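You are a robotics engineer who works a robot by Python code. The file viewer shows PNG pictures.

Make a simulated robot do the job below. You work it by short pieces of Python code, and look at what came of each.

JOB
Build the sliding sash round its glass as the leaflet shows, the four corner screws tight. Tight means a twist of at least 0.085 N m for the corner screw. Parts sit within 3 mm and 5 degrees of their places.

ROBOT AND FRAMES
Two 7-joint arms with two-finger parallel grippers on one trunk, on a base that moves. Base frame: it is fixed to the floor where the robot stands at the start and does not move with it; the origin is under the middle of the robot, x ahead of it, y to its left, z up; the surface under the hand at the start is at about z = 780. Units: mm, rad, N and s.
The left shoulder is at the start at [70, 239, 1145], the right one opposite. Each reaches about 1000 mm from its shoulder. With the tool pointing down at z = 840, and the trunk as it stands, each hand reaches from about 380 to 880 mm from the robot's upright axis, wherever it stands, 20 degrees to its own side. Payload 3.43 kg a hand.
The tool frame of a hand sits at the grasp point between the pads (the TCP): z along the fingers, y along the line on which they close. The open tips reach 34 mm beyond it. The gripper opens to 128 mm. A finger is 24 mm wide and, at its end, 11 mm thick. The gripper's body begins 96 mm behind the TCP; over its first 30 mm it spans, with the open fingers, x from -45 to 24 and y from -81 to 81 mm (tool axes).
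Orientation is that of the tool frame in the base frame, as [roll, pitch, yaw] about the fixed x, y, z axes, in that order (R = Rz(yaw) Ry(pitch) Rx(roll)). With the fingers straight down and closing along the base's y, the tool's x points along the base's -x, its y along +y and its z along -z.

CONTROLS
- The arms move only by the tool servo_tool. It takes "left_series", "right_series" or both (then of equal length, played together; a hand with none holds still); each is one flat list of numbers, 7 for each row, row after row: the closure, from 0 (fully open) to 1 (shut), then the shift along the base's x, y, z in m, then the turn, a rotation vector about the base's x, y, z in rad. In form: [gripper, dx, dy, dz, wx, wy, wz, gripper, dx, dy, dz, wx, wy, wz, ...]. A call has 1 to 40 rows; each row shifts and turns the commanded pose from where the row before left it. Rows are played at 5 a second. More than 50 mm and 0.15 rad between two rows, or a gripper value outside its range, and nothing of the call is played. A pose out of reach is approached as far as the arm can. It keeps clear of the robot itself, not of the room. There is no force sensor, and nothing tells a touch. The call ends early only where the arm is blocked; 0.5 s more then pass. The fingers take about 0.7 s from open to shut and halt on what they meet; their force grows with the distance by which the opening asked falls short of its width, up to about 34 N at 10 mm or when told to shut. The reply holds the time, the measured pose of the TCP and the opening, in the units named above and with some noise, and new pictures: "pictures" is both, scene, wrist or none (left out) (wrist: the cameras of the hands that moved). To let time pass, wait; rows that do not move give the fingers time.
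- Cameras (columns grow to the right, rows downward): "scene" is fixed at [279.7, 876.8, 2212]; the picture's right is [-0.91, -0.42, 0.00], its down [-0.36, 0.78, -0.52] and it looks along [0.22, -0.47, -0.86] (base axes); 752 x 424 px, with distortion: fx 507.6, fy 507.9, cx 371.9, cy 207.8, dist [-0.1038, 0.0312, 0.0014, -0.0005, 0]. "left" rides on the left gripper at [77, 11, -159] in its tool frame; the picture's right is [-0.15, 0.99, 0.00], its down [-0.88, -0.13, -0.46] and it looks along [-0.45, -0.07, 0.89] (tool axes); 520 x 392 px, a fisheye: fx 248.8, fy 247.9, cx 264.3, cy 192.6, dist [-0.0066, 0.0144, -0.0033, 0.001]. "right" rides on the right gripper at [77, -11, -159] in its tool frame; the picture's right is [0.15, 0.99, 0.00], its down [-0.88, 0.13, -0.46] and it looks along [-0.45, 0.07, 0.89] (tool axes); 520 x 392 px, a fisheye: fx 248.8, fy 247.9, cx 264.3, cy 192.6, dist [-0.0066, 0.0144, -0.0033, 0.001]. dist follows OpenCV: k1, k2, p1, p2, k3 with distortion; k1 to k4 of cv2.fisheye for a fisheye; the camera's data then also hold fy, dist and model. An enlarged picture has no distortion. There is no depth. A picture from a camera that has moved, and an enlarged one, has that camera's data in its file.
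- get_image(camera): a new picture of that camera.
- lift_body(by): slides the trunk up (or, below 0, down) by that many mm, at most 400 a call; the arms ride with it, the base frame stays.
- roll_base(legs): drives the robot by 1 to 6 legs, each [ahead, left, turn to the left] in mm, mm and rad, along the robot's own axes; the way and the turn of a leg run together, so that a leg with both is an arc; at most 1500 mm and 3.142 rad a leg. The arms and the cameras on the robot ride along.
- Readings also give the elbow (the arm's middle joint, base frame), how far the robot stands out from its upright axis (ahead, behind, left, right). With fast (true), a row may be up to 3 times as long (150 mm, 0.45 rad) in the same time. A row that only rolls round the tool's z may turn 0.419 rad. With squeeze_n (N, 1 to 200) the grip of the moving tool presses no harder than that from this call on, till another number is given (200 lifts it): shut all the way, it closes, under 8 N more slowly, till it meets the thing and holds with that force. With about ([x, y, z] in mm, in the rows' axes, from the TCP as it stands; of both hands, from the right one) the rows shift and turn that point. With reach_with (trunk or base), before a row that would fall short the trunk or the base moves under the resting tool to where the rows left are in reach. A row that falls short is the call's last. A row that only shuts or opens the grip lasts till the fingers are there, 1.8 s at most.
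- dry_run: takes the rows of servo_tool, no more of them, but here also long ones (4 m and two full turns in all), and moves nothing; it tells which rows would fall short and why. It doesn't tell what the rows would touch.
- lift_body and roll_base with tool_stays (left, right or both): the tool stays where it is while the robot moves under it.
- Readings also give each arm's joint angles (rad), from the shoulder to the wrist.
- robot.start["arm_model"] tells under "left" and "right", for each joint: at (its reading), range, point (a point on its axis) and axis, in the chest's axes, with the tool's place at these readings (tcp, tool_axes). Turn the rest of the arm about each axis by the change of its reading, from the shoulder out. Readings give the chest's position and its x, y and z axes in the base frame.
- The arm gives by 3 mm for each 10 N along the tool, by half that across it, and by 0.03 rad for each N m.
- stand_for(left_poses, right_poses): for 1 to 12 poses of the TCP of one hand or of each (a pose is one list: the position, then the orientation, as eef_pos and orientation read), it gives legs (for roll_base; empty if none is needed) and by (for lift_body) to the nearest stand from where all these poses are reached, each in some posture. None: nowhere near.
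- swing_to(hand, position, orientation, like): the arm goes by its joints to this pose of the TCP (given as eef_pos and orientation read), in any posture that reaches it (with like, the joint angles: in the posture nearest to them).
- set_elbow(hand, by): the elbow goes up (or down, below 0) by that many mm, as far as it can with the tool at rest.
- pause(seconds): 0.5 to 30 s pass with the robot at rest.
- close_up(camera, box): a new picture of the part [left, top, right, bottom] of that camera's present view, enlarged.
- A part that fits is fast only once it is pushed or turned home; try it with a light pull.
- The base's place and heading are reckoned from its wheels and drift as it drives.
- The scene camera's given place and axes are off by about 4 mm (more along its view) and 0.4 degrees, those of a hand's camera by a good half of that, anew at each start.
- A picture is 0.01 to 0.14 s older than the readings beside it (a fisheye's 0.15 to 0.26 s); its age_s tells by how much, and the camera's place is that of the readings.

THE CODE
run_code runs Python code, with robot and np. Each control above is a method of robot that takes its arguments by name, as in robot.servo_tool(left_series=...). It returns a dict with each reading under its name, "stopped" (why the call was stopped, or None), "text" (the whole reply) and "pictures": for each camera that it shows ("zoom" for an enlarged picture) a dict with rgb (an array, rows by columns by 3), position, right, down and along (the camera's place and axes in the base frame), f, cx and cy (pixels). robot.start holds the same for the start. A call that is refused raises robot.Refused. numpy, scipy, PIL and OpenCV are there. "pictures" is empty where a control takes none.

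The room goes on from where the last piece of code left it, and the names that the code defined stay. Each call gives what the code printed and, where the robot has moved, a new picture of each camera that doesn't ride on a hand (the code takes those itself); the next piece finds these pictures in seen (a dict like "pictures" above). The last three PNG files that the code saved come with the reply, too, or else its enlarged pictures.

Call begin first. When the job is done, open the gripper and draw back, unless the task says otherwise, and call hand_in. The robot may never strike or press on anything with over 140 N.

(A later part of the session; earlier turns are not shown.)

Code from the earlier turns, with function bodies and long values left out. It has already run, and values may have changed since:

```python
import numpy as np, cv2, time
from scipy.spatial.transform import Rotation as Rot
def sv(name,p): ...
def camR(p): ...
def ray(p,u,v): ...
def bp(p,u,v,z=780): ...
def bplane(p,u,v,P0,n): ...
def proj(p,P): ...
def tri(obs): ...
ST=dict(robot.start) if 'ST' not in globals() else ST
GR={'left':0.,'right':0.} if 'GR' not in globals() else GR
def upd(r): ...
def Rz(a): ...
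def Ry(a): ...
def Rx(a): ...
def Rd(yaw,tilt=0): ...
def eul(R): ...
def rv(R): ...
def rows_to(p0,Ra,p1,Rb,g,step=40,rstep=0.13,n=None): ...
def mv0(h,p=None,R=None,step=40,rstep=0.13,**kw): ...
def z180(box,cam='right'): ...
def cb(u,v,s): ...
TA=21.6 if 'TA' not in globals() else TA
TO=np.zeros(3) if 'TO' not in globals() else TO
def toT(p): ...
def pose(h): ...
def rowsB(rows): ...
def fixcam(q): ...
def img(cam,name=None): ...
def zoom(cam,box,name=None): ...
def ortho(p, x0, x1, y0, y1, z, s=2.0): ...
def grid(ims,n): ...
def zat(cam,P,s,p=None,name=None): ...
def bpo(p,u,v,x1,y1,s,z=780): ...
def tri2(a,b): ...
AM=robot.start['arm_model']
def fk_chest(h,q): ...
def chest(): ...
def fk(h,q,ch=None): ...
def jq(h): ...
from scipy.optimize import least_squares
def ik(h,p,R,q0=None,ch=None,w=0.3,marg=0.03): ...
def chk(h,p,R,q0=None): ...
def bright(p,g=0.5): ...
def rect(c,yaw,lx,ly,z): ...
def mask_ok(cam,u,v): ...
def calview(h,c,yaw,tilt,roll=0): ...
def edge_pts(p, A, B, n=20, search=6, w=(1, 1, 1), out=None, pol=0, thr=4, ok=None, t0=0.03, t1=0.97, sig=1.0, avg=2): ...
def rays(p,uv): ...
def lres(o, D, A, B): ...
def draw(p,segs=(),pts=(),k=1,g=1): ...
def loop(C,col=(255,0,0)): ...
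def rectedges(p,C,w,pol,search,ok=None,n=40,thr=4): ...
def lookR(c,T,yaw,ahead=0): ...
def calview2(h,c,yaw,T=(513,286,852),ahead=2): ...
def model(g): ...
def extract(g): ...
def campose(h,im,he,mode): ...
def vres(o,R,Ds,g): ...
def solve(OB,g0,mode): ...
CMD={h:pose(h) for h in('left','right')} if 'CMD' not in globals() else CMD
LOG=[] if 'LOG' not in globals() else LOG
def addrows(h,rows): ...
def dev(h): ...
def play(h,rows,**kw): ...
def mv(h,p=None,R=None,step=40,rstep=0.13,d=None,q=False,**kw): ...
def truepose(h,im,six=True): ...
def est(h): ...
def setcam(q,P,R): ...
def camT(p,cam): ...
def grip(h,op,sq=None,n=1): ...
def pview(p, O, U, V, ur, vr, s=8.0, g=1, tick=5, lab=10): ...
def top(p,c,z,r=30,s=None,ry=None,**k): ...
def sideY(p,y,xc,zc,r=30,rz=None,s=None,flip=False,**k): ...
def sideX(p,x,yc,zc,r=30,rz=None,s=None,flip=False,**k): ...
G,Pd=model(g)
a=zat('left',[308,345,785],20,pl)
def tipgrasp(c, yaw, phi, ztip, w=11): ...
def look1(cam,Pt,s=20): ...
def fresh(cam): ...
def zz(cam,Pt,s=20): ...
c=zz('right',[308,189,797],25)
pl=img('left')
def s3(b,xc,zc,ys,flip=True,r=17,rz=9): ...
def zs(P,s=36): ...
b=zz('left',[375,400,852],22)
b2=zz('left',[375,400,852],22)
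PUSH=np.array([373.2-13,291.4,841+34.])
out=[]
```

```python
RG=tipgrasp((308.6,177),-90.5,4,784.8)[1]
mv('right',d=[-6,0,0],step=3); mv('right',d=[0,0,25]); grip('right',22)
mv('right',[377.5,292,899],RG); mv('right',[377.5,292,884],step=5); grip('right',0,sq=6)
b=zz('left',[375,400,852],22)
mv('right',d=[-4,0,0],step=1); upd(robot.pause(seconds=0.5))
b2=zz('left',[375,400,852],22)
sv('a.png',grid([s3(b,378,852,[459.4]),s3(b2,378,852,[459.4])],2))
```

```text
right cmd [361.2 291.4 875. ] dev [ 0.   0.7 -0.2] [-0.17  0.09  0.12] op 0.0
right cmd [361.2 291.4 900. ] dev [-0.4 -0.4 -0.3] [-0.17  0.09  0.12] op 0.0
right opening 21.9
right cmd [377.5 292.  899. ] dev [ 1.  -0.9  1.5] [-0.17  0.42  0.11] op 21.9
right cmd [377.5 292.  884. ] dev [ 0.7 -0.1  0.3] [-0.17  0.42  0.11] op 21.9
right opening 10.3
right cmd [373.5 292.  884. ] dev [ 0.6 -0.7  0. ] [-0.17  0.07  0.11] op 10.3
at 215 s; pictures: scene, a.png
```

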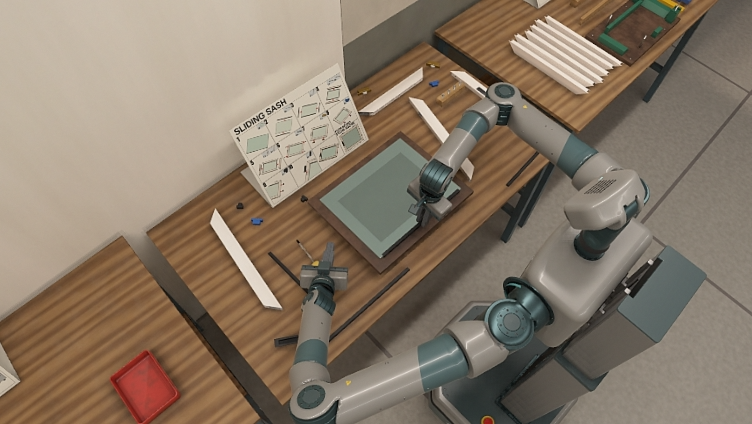

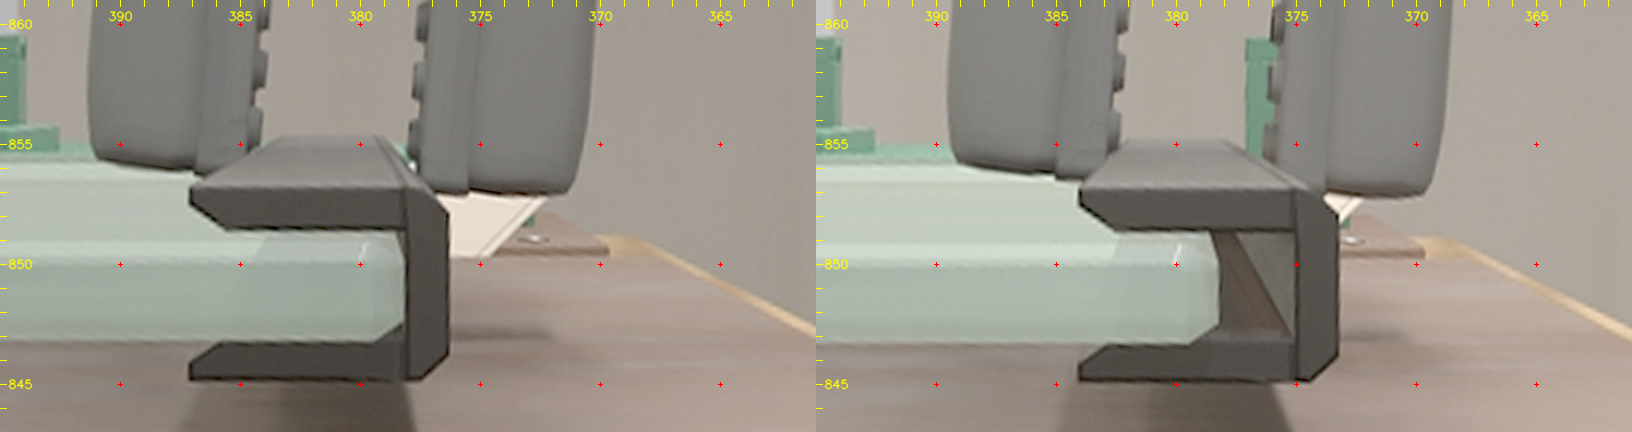

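```python
mv('right',d=[5.5,0,0],step=1); b=zz('left',[375,400,852],22); grip('right',22); mv('right',d=[0,0,40],step=15)
b2=zz('left',[375,400,852],22)
def rebias(h,n=12):
    L=[l for l in LOG if l[0]==h][-n:]
    D=np.array([l[2][0]-l[1][0] for l in L]); W=np.array([rv(l[2][1]@l[1][1].T) for l in L])
    d=np.median(D,0); w=np.median(W,0); print('rebias',h,d,np.degrees(w),len(L))
    CMD[h]=(CMD[h][0]+d,Rot.from_rotvec(w).as_matrix()@CMD[h][1]); LOG[:]=[l for l in LOG if l[0]!=h]
rebias('left')
mv('right',[450,60,980],Rd(-40))
mv('left',d=[0,0,80]); mv('left',[400,580,960],Rd(0,10))
pl=img('left'); 
a=zz('left',[313,410,785],25); c=zz('left',[313,745,785],25)
sv('a.png',grid([s3(b,378,852,[459.4]),s3(b2,378,852,[459.4])],2))
sv('b.png',grid([pl,top(a,(313,410),787,20,g=.5),top(c,(313,745),787,20,g=.5)],3))
```

```text
right cmd [379. 292. 884.] dev [-1.2  0.1  0.3] [-0.23  0.24  0.11] op 10.3
right opening 22.4
right cmd [379. 292. 924.] dev [0.9 0.8 0.2] [0.17 0.07 0.05] op 22.4
rebias left [ 0.583  0.363 -1.3  ] [0.017 0.015 0.033] 6
right cmd [450.  60. 980.] dev [-0.2 -0.3  0.2] [0.18 0.07 0.03] op 22.4
!! ['left hand out of reach, approached as far as the arm can: row 2 (row 2: joint 3, 5 at its end (1 is at the shoulder); short by 12.0 mm and 0.017 rad)']
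Traceback (most recent call last):
  File "code49", line 11, in <module>
    mv('left',d=[0,0,80]); mv('left',[400,580,960],Rd(0,10))
    ~~^^^^^^^^^^^^^^^^^^^
RuntimeError: move cut short: None['left hand out of reach, approached as far as the arm can: row 2 (row 2: joint 3, 5 at its end (1 is at the shoulder); short by 12.0 mm and 0.017 rad)']
at 221 s; pictures: scene, 367_zoom.png, 370_zoom.png
```

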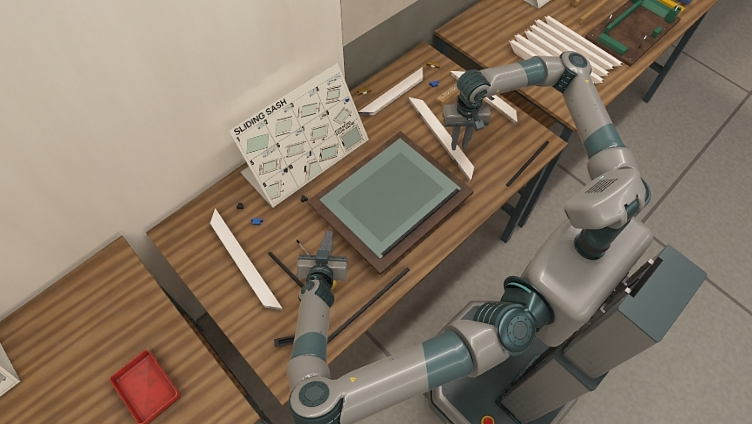

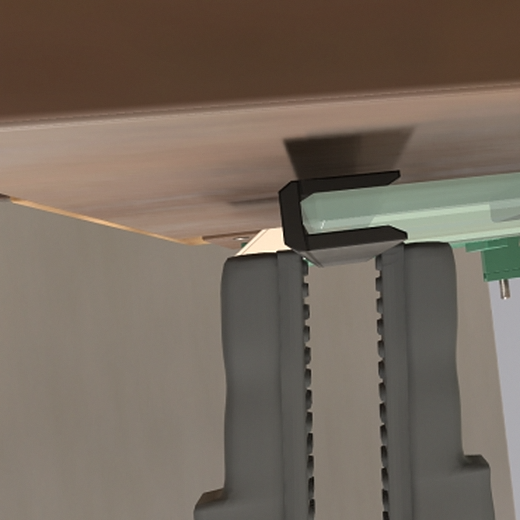

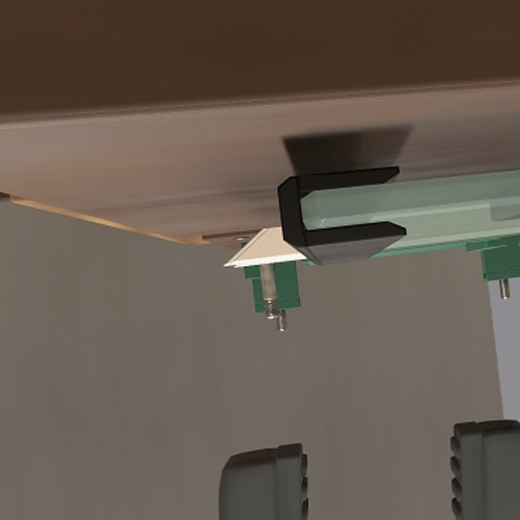

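```python
print(jq('left'),pose('left')[0])
mv('left',[460,560,930],Rd(-35,45)); print(jq('left'))
mv('left',[400,580,960],Rd(0,10)); print(jq('left'))
pl=img('left'); 
a=zz('left',[313,410,785],25); c=zz('left',[313,745,785],25)
sv('b.png',grid([pl,top(a,(313,410),787,20,g=.5),top(c,(313,745),787,20,g=.5)],3))
```

```text
[ 2.11   1.269 -2.588  2.068 -2.686 -0.066 -2.168] [497.509 562.657 916.8  ]
!! ['left hand out of reach, approached as far as the arm can: row 1 (row 1: joint 3, 5 at its end (1 is at the shoulder); short by 13.0 mm and 0.105 rad)']
Traceback (most recent call last):
  File "code50", line 3, in <module>
    mv('left',[460,560,930],Rd(-35,45)); print(jq('left'))
    ~~^^^^^^^^^^^^^^^^^^^^^^^^^^^^^^^^^
RuntimeError: move cut short: None['left hand out of reach, approached as far as the arm can: row 1 (row 1: joint 3, 5 at its end (1 is at the shoulder); short by 13.0 mm and 0.105 rad)']
at 221 s; pictures: scene
```

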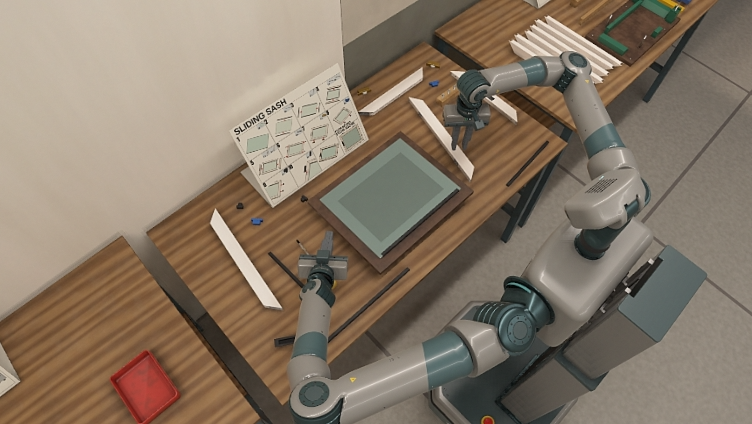

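```python
def fromT(p): return Rz(-TA)@(np.array(p,float)-TO)
def swing(h,p,R,like=None):
    kw={} if like is None else {'like':[float(x) for x in like]}
    r=upd(robot.swing_to(hand=h,position=fromT(p).tolist(),orientation=eul(Rz(-TA)@R),**kw))
    CMD[h]=(np.array(p,float),R); LOG[:]=[l for l in LOG if l[0]!=h]
    print(h,'swing dev',*[a.round(2) for a in dev(h)],jq(h)); return r
def lift(by):
    r=upd(robot.lift_body(by=by))
    for h in CMD: CMD[h]=(CMD[h][0]+[0,0,by],CMD[h][1]); print(h,'dev',*[a.round(2) for a in dev(h)])
    print('chest',chest()[0]); return r
lift(80)
q=chk('left',[400,580,1040],Rd(0,10),[1.9,0.9,-1.8,2.1,-1.5,1.4,-2.0])
swing('left',[400,580,1040],Rd(0,10),q)
lift(-80)
pl=img('left'); 
a=zz('left',[313,410,785],25); c=zz('left',[313,745,785],25)
sv('b.png',grid([pl,top(a,(313,410),787,20,g=.5),top(c,(313,745),787,20,g=.5)],3))
```

```text
left dev [ 0.21  0.83 -1.4 ] [0.   0.08 0.  ]
right dev [ 0.24 -0.58 -0.6 ] [ 0.11 -0.1   0.03]
chest [ -91.38   248.727 1225.   ]
[ 1.911  1.14  -1.839  2.247 -1.591  1.437 -2.038] err 0.0 elbow [ 174.  863. 1286.] wrist [ 359.  580. 1272.]
left swing dev [ 0.56 -0.12  0.1 ] [ 0.03 -0.03 -0.03] [ 1.874  1.152 -1.782  2.265 -1.595  1.464 -2.03 ]
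left dev [ 0.04 -1.51  1.5 ] [ 0.03 -0.03 -0.03]
right dev [-0.02 -0.47 -0.8 ] [ 0.08 -0.22  0.03]
chest [ -91.68   247.856 1143.9  ]
at 228 s; pictures: scene, b.png
```

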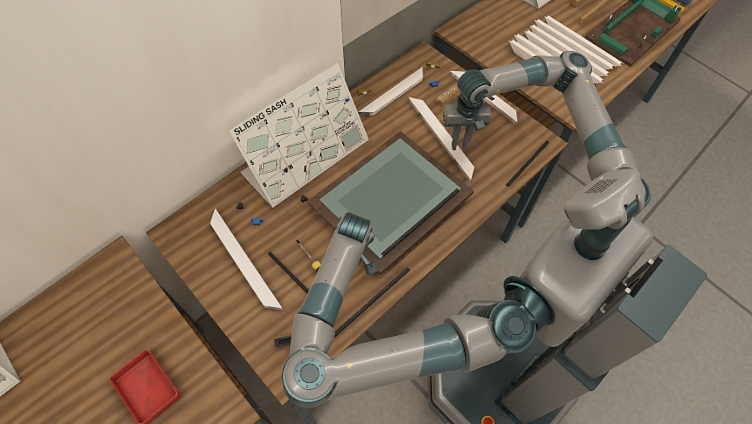

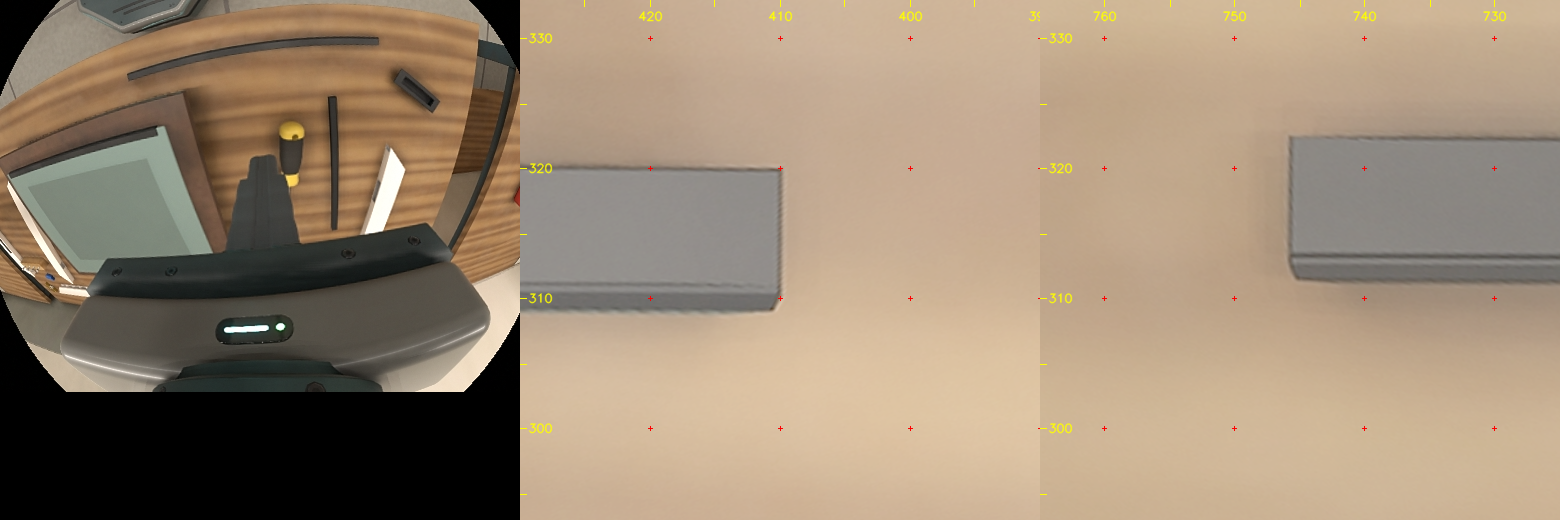

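```python
a=zz('left',[400,680,785],22); c=zz('left',[660,690,785],22)
sv('a.png',grid([top(a,(403,680),787,20,g=.5),top(c,(660,690),787,20,g=.5)],3))
q=jq('left')
for p,y in[([316,578,820],90),([316,578,820],180),([316,578,820],270),([660,289,885],270),([660,289,885],180),([660,289,885],90)]:
    q=chk('left',p,Rd(y),q)
q=chk('right',[770,15,850],Rd(47,62),[1.2,1.2,-1.6,2.1,-2.5,0.4,-2.4])
q=chk('right',[785,0,855],Rd(40,58),[1.2,1.2,-1.6,2.1,-2.5,0.4,-2.4])
q=chk('right',[790,-20,865],Rd(35,58),[1.2,1.2,-1.6,2.1,-2.5,0.4,-2.4])
```

```text
[ 1.556  1.185 -1.858  2.351 -1.789  1.363 -0.377] err 0.0 elbow [ 166.  871. 1132.] wrist [ 316.  578. 1056.]
[ 1.496  1.191 -1.785  2.352 -1.792  1.391  1.187] err 0.0 elbow [ 163.  872. 1123.] wrist [ 316.  578. 1056.]
[ 1.435  1.195 -1.712  2.352 -1.796  1.418  2.752] err 0.0 elbow [ 161.  873. 1114.] wrist [ 316.  578. 1056.]
[ 1.535  0.131 -1.568  0.932 -1.598  1.549  2.376] err 0.0 elbow [ 403.  509. 1129.] wrist [ 660.  289. 1121.]
[ 1.538  0.132 -1.575  0.932 -1.591  1.545  0.805] err 0.0 elbow [ 403.  509. 1130.] wrist [ 660.  289. 1121.]
[ 1.54   0.131 -1.581  0.932 -1.586  1.542 -0.766] err 0.0 elbow [ 403.  509. 1131.] wrist [ 660.  289. 1121.]
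[ 1.577  0.589 -2.226  1.052 -2.741 -0.409 -1.839] err 0.0 elbow [ 342. -210. 1127.] wrist [ 628. -137.  961.]
[ 1.659  0.547 -2.362  1.071 -2.647 -0.304 -1.774] err 0.0 elbow [ 350. -197. 1155.] wrist [ 632. -129.  980.]
[ 1.601  0.655 -2.121  1.233 -1.571  0.05  -2.972] err 20.7 elbow [ 329. -233. 1138.] wrist [ 606. -113.  986.]
at 228 s; pictures: a.png
```

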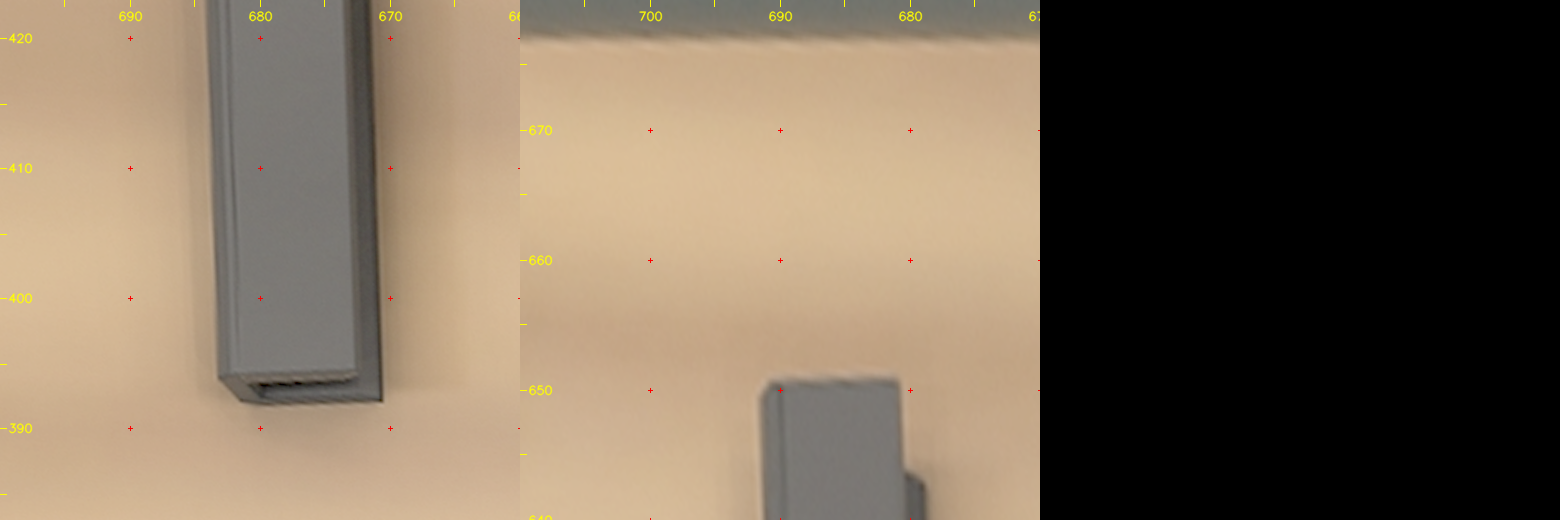

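```python
def iks(h,p,R,n=25,ch=None,show=4,zmin=880):
    rg=np.array(AM[h]['range']); rs=np.random.RandomState(0); out=[]; ch=ch or chest(); p=np.array(p,float)
    mid=rg.mean(1); half=(rg[:,1]-rg[:,0])/2
    for i in range(n):
        q0=mid+half*rs.uniform(-.8,.8,7)
        def f(q):
            a,B,pts=fk(h,q,ch); return np.r_[a-p,200*rv(B@R.T),2*np.clip(0.6-(half-np.abs(q-mid)),0,9),0.02*max(0,zmin-pts[3][2])]
        s=least_squares(f,q0,bounds=(rg[:,0],rg[:,1]),max_nfev=60)
        if np.linalg.norm(s.fun[:6])<1 and not any(np.abs(s.x-o[1]).max()<0.5 for o in out): out.append(((half-np.abs(s.x-mid)).min(),s.x,fk(h,s.x,ch)[2][3]))
    out.sort(key=lambda o:-o[0])
    for o in out[:show]: print('  marg %.2f'%o[0],o[1].round(2),'elbow',o[2].round())
    return [o[1] for o in out]
def gasket_pose(c,yaw,side,ztip,phi=4):
    # side=+1: the lip finger is the +y finger
    R=Rd(yaw)@Rx(-phi*side); tipc=np.array([c[0],c[1],ztip-abs(R[2,1])*5.5]); return tipc-R@np.array([0,0,34.]),R
P,R=gasket_pose((315.75,577.8),89.57,-1,785.2); print(P,R)
grip('left',19); mv('left',P+[0,0,60],R); mv('left',P+[0,0,10],R); mv('left',P,R,step=4); upd(robot.pause(seconds=0.5))
a=zz('left',[316,566,787],25)
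grip('left',0,sq=6); mv('left',d=[0,0,15],step=5)
c=zz('left',[316,566,802],25)
sv('a.png',bright(grid([a,c],2)))
for p,R_ in [([779,2,835],Rd(42,45)),([770,15,850],Rd(47,62))]: print(p); iks('right',p,R_)
```

```text
[313.378 577.818 818.734] [[-0.008 -0.998  0.07 ]
 [-1.     0.007 -0.001]
 [ 0.    -0.07  -0.998]]
left opening 19.1
left cmd [313.4 577.8 878.7] dev [-1.1  0.9 -1.1] [ 0.06  0.01 -0.1 ] op 19.1
left cmd [313.4 577.8 828.7] dev [-0.3 -0.9 -0.3] [ 0.12  0.07 -0.21] op 19.1
left cmd [313.4 577.8 818.7] dev [-0.5 -0.7 -0.5] [ 0.17  0.07 -0.21] op 19.1
left opening 10.4
left cmd [313.4 577.8 833.7] dev [-0.3 -0.2 -0.8] [-0.11  0.01 -0.21] op 10.4
[779, 2, 835]
  marg 0.94 [ 1.14  0.54 -1.04  0.97  1.47 -0.89 -0.54] elbow [ 326. -189. 1006.]
  marg 0.79 [ 0.98  0.39 -0.51  0.97  1.09 -1.14 -0.62] elbow [ 322. -142.  950.]
  marg 0.60 [ 1.52  0.56 -1.97  0.97 -0.82  0.51  2.4 ] elbow [ 349. -196. 1117.]
  marg 0.56 [ 0.93  0.16  0.04  0.97  0.65 -1.37 -0.83] elbow [330. -63. 922.]
[770, 15, 850]
  marg 0.98 [ 1.07  0.62 -1.06  1.04  1.88 -0.65 -0.89] elbow [ 300. -217.  987.]
  marg 0.86 [ 1.19  0.65 -1.35  1.04 -0.96  0.53  2.14] elbow [ 308. -228. 1024.]
  marg 0.78 [ 0.85  0.38 -0.32  1.04  1.29 -1.04 -0.89] elbow [ 294. -142.  907.]
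  marg 0.51 [ 0.84  0.11  0.24  1.04  0.84 -1.33 -1.06] elbow [309. -49. 889.]
at 236 s; pictures: scene, a.png
```

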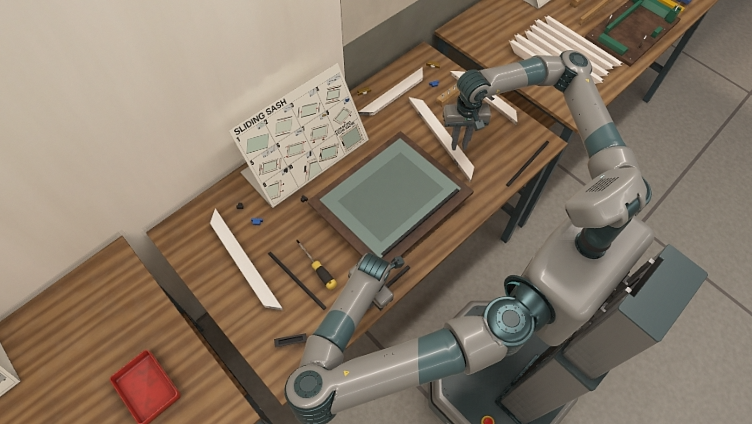

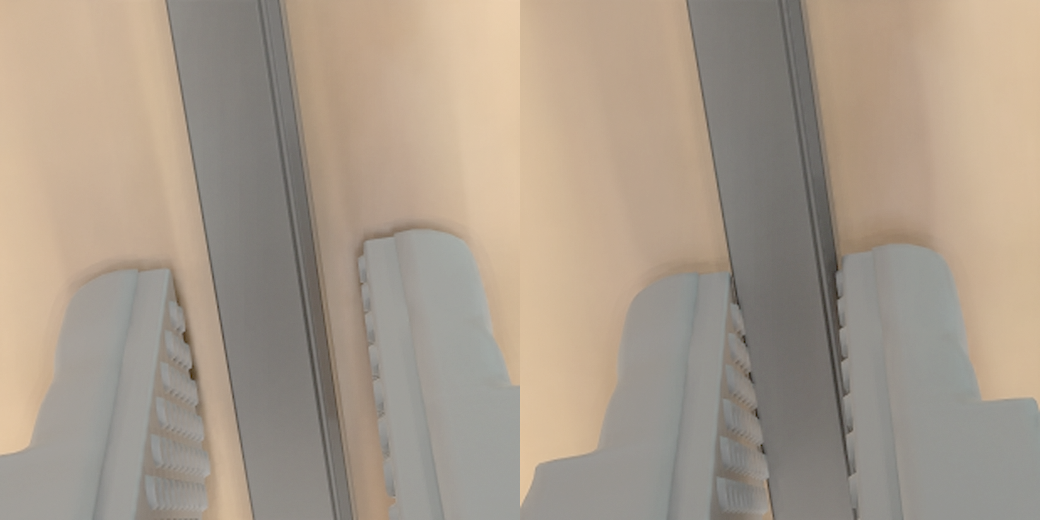

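```python
def turn(h,p,ang,**k):
    # turn about the vertical by ang degrees while going to p
    p0,Ra=CMD[h]; n=max(1,int(np.ceil(max(np.linalg.norm(np.array(p)-p0)/k.pop('step',35),abs(np.radians(ang))/k.pop('rstep',0.12)))))
    d=(np.array(p,float)-p0)/n/1000
    play(h,[[GR[h],*d,0,0,np.radians(ang)/n]]*n,**k); print(h,'cmd',CMD[h][0].round(1),'dev',dev(h)[0].round(1),dev(h)[1].round(2),'op',ST[h+'_opening'],jq(h).round(2))
mv('left',[330,578,950],step=25); mv('left',[480,450,950],step=25)
turn('left',[520,400,950],180)
grip('right',0,sq=200) if False else None
GR['right']=1.; play('right',[[1,0,0,0,0,0,0]])
mv('right',[620,-60,1020])
swing('right',[750,-10,960],Rd(47,62),[1.19,0.65,-1.35,1.04,-0.96,0.53,2.14])
mv('right',[770,15,900]); print(jq('right'))
pr=img('right','a.png'); print(ST['left_opening'])
```

```text
left cmd [330. 578. 950.] dev [-0.8 -0.2  0.4] [-0.11  0.01 -0.21] op 10.4
left cmd [480. 450. 950.] dev [-0.8 -0.8 -0.5] [ 0.12  0.24 -0.21] op 10.4
left cmd [520. 400. 950.] dev [-0.4 -2.5 -1.2] [0.12 0.16 0.1 ] op 10.4 [ 1.85  0.54 -1.87  1.67 -1.28  1.43  2.64]
right cmd [ 620.  -60. 1020.] dev [0.2 1.2 0.9] [0.33 0.25 0.03] op 0.0
right swing dev [ 0.1 -0.4 -0.2] [-0.07 -0.07  0.18] [ 1.415  0.813 -1.482  1.278 -1.028  0.552  2.398]
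right cmd [770.  15. 900.] dev [ 1.  -0.  -0.3] [-0.02 -0.18  0.02] op 0.0
[ 1.316  0.714 -1.449  1.161 -1.     0.511  2.29 ]
10.4
at 258 s; pictures: scene, a.png
```

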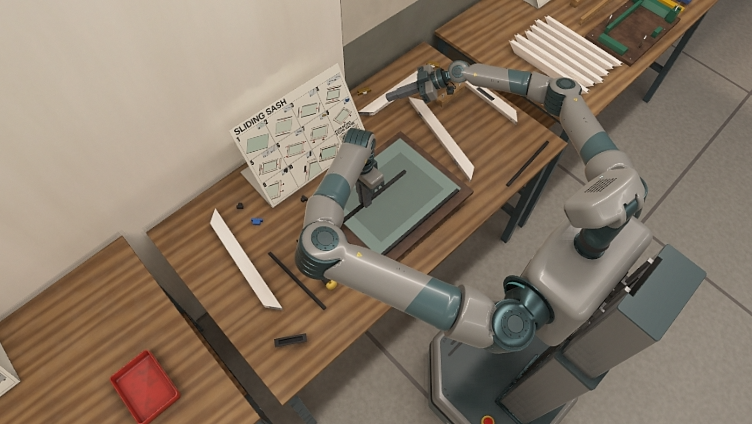

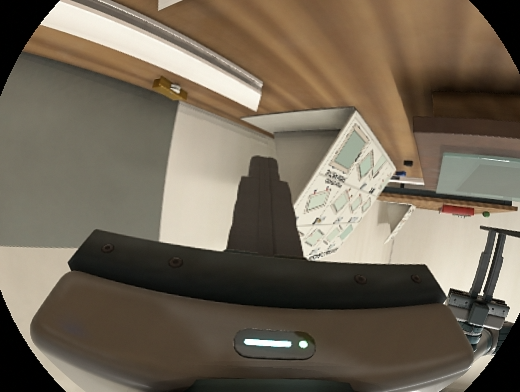

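```python
mv('right',[770,15,852]); print(jq('right'),fresh('right')['position'])
mv('left',[646,289.6,905]); mv('left',[646,289.6,891],step=4); upd(robot.pause(seconds=0.5))
b=zz('right',[648,180,853],22)
def s3(b,xc,zc,ys,flip=True,r=17,rz=9):
    return grid([sideY(b,y,xc,zc,r,rz,24,g=.55,tick=1,lab=5,flip=flip) for y in ys],1)
sv('a.png',grid([s3(b,646,853,[y],False) for y in(121.6,112,277.6,457.6)],2))
```

```text
right cmd [770.  15. 852.] dev [ 0.4 -0.4 -1.2] [-0.02 -0.18  0.02] op 0.0
[ 1.223  0.681 -1.395  1.094 -0.962  0.506  2.173] [ 658.885 -120.053  855.861]
left cmd [646.  289.6 905. ] dev [-1.4 -2.2 -1.1] [ 0.12  0.16 -0.02] op 10.4
left cmd [646.  289.6 891. ] dev [-0.6 -1.7 -1.8] [ 0.12  0.16 -0.02] op 10.4
at 263 s; pictures: scene, a.png
```

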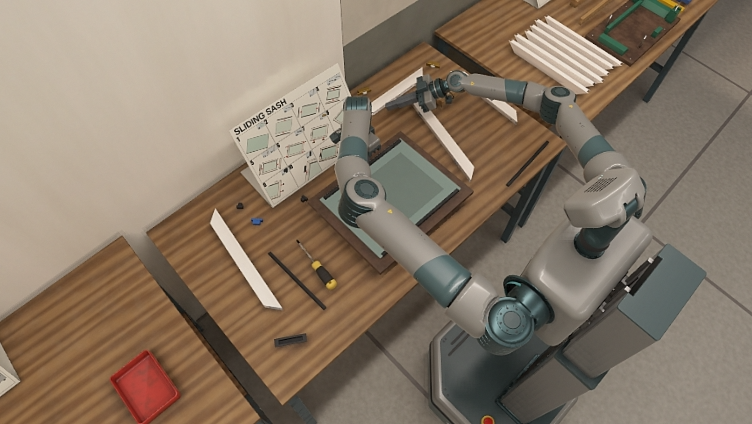

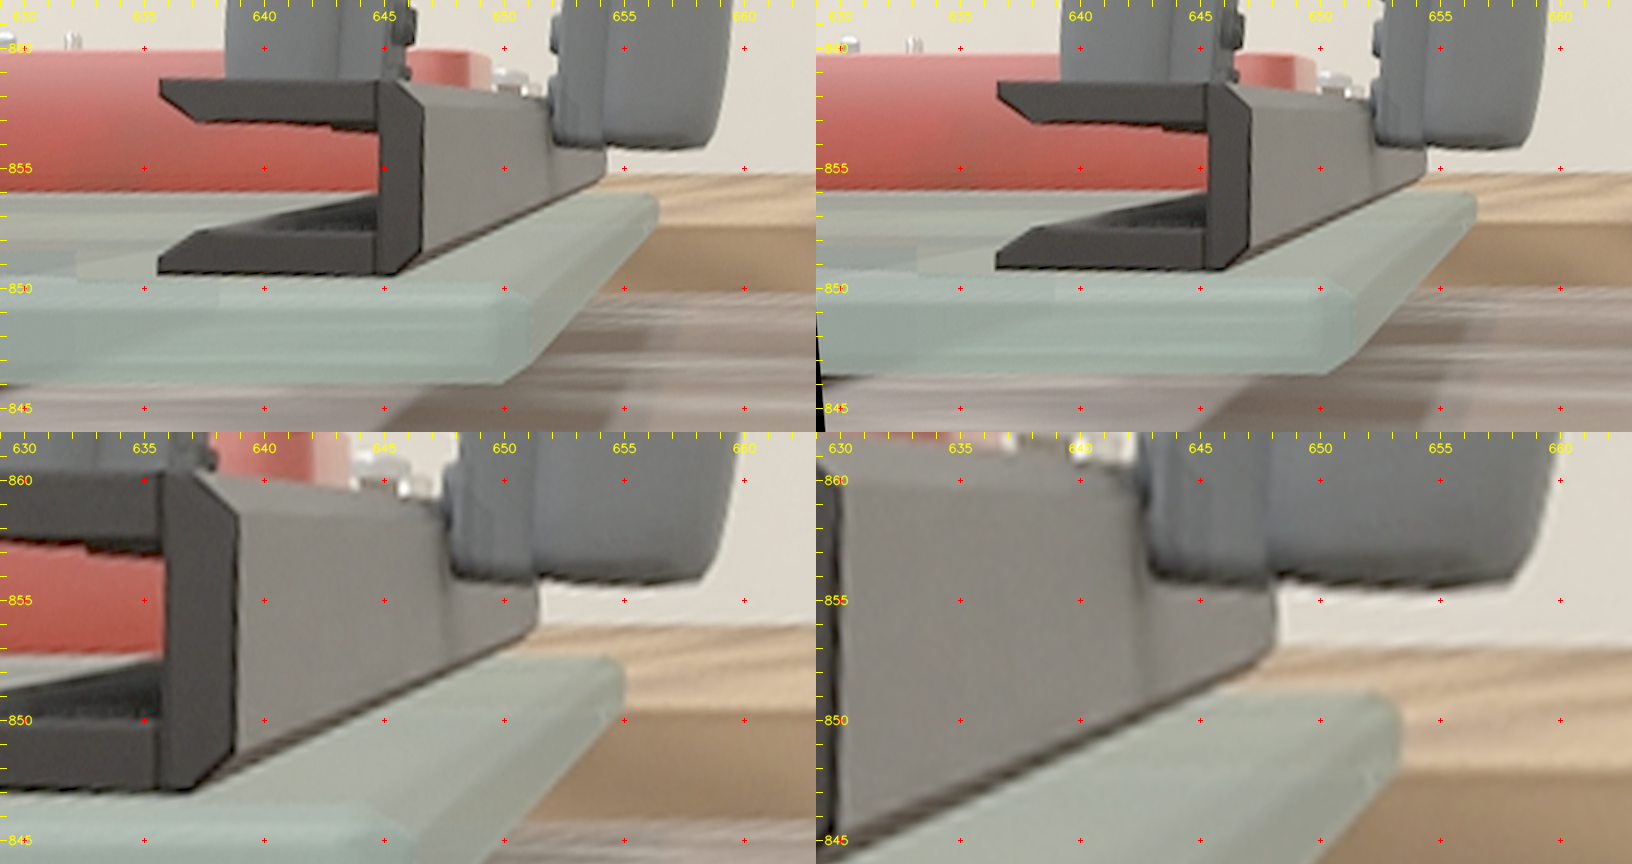

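```python
mv('left',d=[0,0,4]); mv('left',d=[20,2,0],step=10); mv('left',d=[0,0,-9.3],step=2.5); upd(robot.pause(seconds=0.5))
b=zz('right',[655,180,851],22)
sv('a.png',grid([s3(b,655,851,[y],False) for y in(121.6,277.6)],2))
s1=zs(G[1]); s2=zs(G[0])
sv('b.png',grid([top(s2,G[0]+[14,-10,0],851,25),top(s1,G[1]+[14,-10,0],851,25)],2))
```

```text
left cmd [646.  289.6 895. ] dev [-1.2 -0.7 -2.1] [ 0.12  0.16 -0.02] op 10.4
left cmd [666.  291.6 895. ] dev [-0.1 -0.7  0.9] [ 0.06  0.39 -0.02] op 10.4
left cmd [666.  291.6 885.7] dev [ 1.3 -0.1 -0.4] [0.12 0.22 0.04] op 10.4
at 267 s; pictures: scene, a.png, b.png
```

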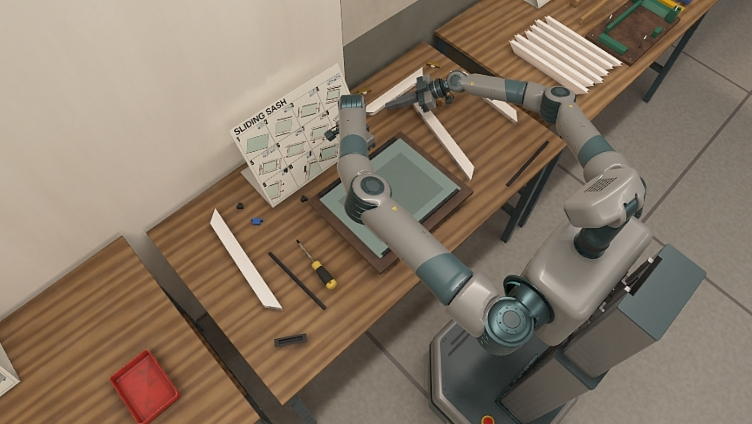

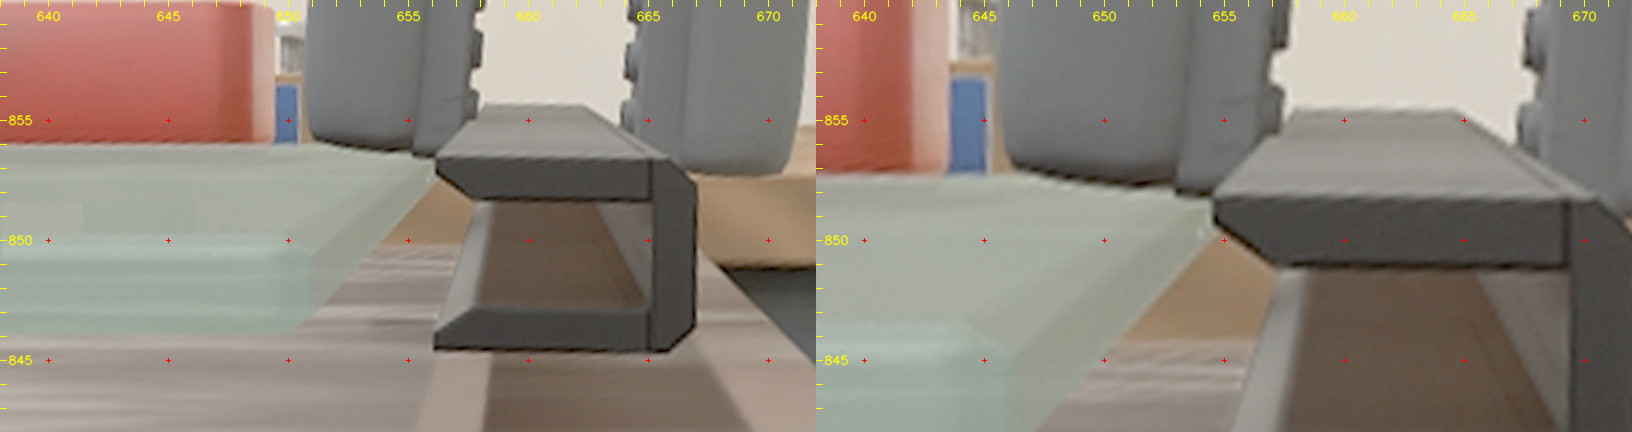

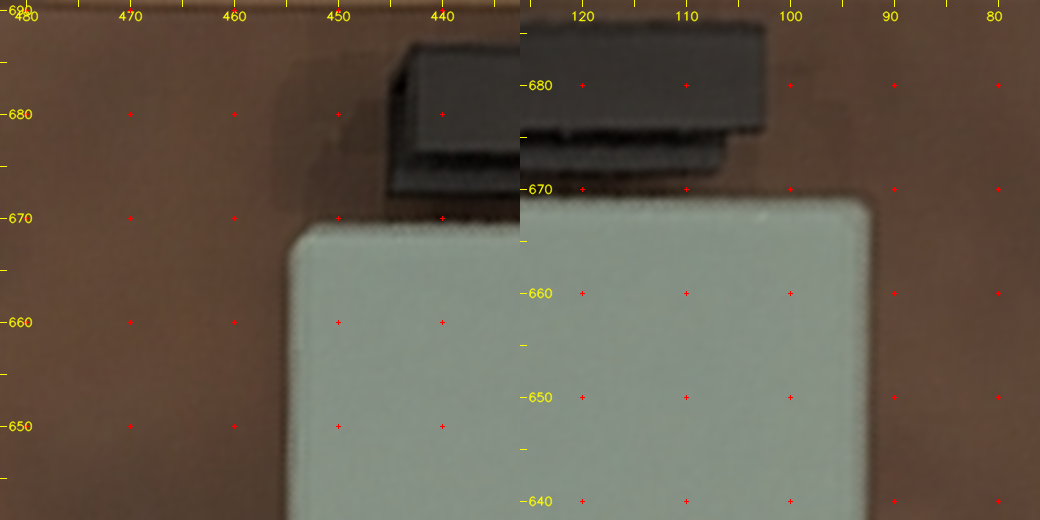

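```python
mv('left',d=[-3.5,-1.2,-1.2],step=1.5); out=[]
for d in(0,4,4):
    if d: mv('left',d=[-d,0,0],step=1)
    upd(robot.pause(seconds=0.5)); b=zz('right',[652,180,851],22); out+=[s3(b,652,851,[y],False) for y in(121.6,277.6)]
sv('a.png',grid(out,2))
```

```text
left cmd [662.5 290.4 884.5] dev [-1.  -1.1 -1.1] [0.12 0.22 0.04] op 10.4
left cmd [658.5 290.4 884.5] dev [ 2.1 -0.8 -0.7] [-0.06  0.1  -0.07] op 10.2
left cmd [654.5 290.4 884.5] dev [ 1.2  0.1 -0.2] [ 0.06 -0.3   0.04] op 10.2
at 271 s; pictures: scene, a.png
```

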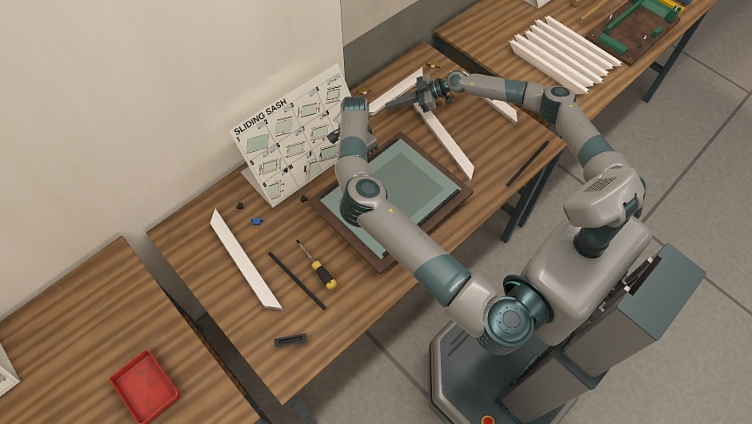

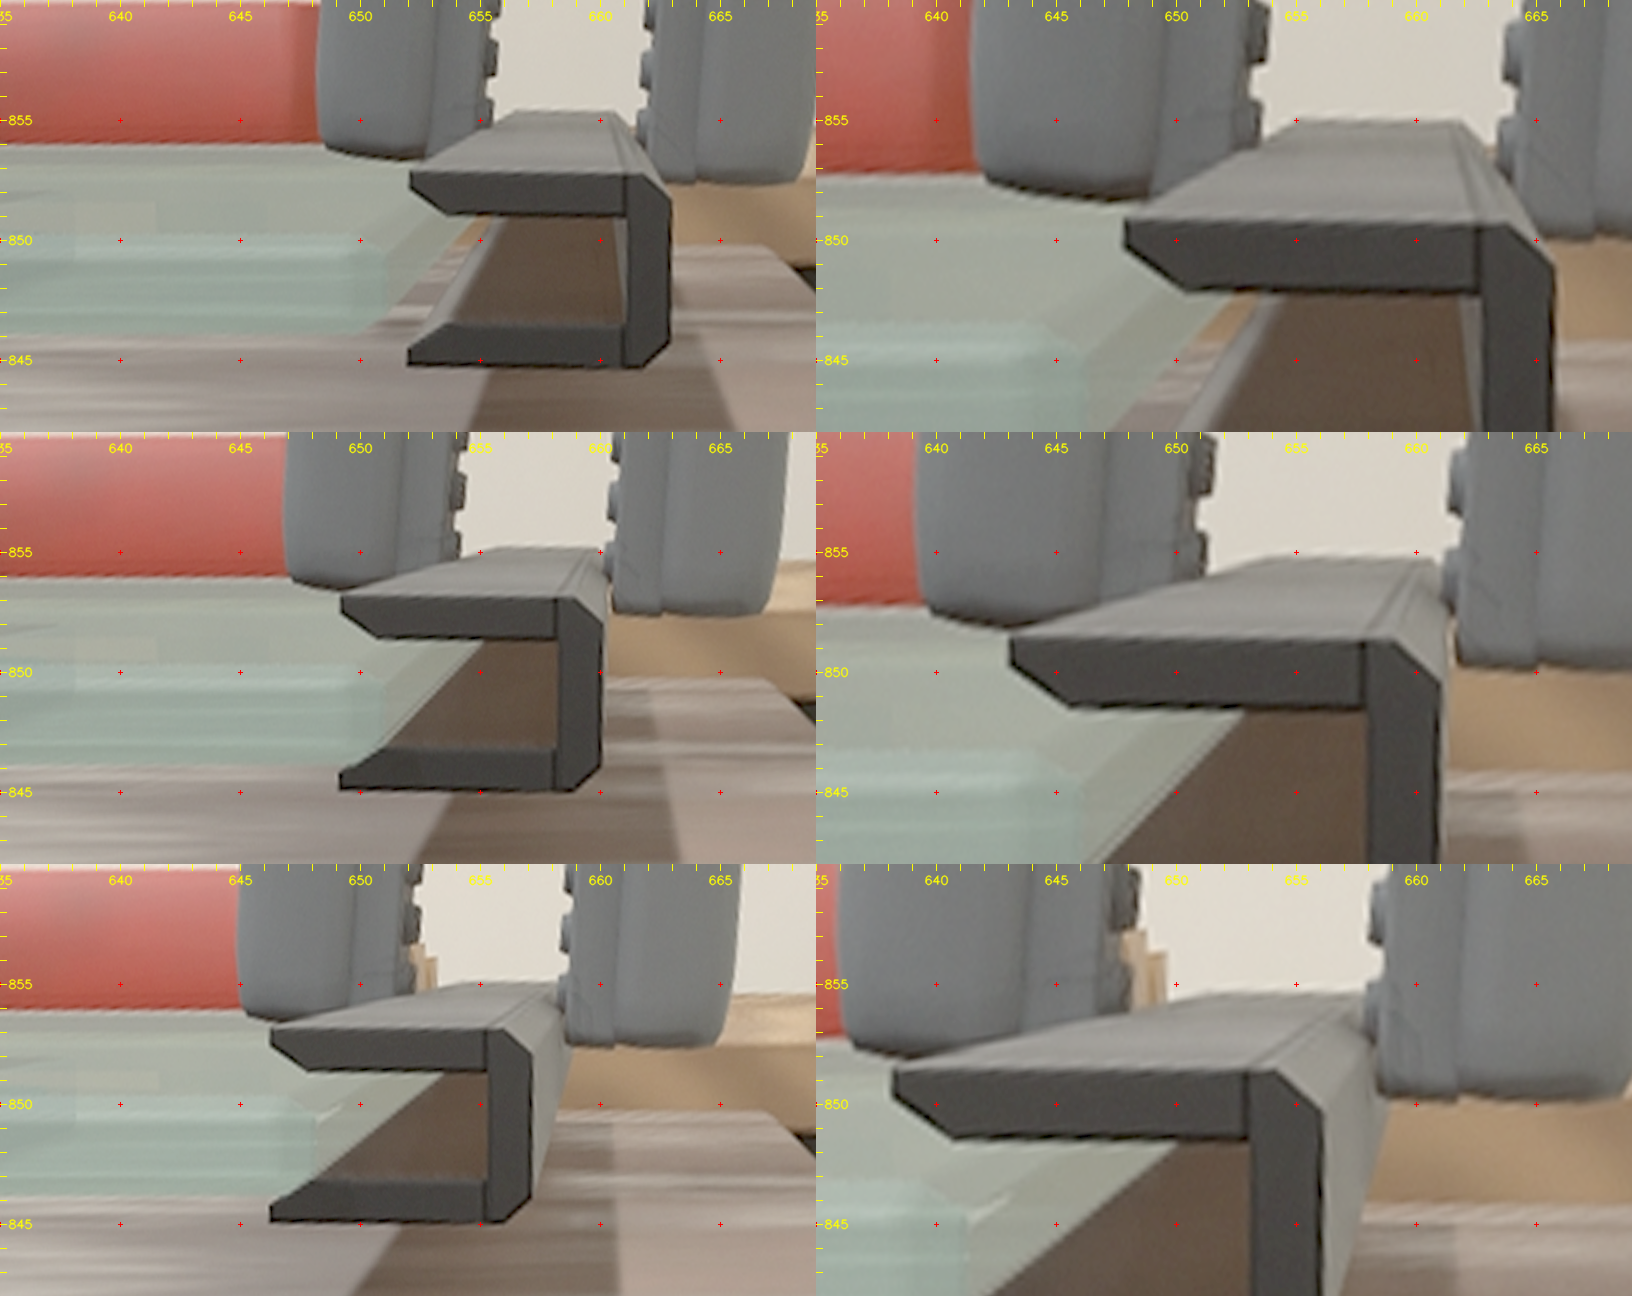

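```python
mv('left',d=[8,0,0],step=3); mv('left',d=[0,0,14],step=4); mv('left',[640,290.4,898.5],step=10); mv('left',[640,290.4,892],step=2); upd(robot.pause(seconds=0.5))
b=zz('right',[645,180,853],22)
sv('a.png',grid([s3(b,640,853,[y],False) for y in(121.6,277.6)],2))
```

```text
left cmd [662.5 290.4 884.5] dev [-0.5 -1.   0.2] [ 0.12  0.27 -0.07] op 10.2
left cmd [662.5 290.4 898.5] dev [-1.1 -0.9  0.3] [0.12 0.16 0.04] op 10.2
left cmd [640.  290.4 898.5] dev [-0.1 -0.9 -0.5] [0.23 0.1  0.1 ] op 10.2
left cmd [640.  290.4 892. ] dev [-2.4 -0.1 -0.5] [0.06 0.16 0.04] op 10.2
at 276 s; pictures: scene, a.png
```

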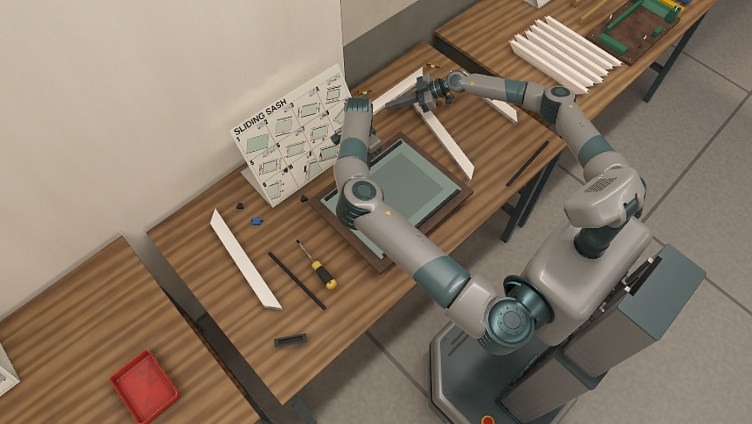

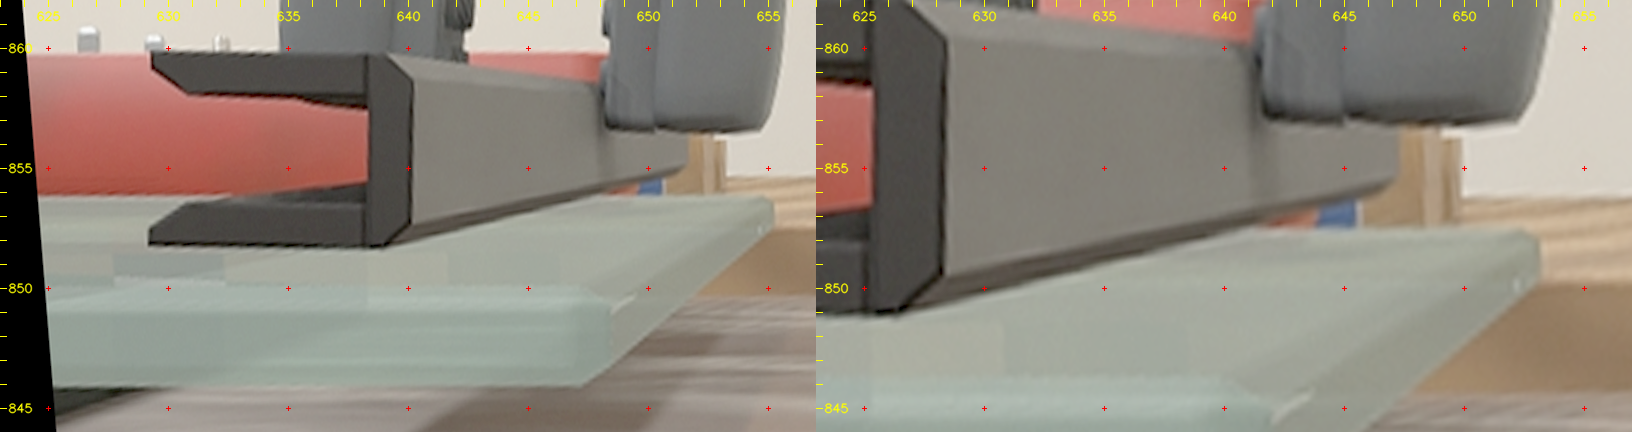

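```python
mv('left',d=[0,0,-0.4]); grip('left',16); b0=zz('right',[645,180,853],22)
grip('left',0,sq=6); b1=zz('right',[645,180,853],22)
mv('left',d=[0,0,6],step=3); mv('left',[661,290.4,897.6],step=10); mv('left',[661,290.4,885.5],step=3); upd(robot.pause(seconds=0.5))
b=zz('right',[652,180,851],22)
sv('a.png',grid([s3(b0,640,853,[277.6],False),s3(b1,640,853,[277.6],False)]+[s3(b,652,851,[y],False) for y in(121.6,277.6)],2))
```

```text
left cmd [640.  290.4 891.6] dev [-2.  -0.4 -0.2] [0.06 0.16 0.04] op 10.2
left opening 16.3
left opening 10.5
left cmd [640.  290.4 897.6] dev [-0.6 -0.  -0.9] [0.   0.1  0.04] op 10.5
left cmd [661.  290.4 897.6] dev [-1.4 -0.1  0.3] [0.   0.22 0.04] op 10.5
left cmd [661.  290.4 885.5] dev [ 0.2 -0.5  0.4] [ 0.    0.1  -0.07] op 10.5
at 282 s; pictures: scene, a.png
```

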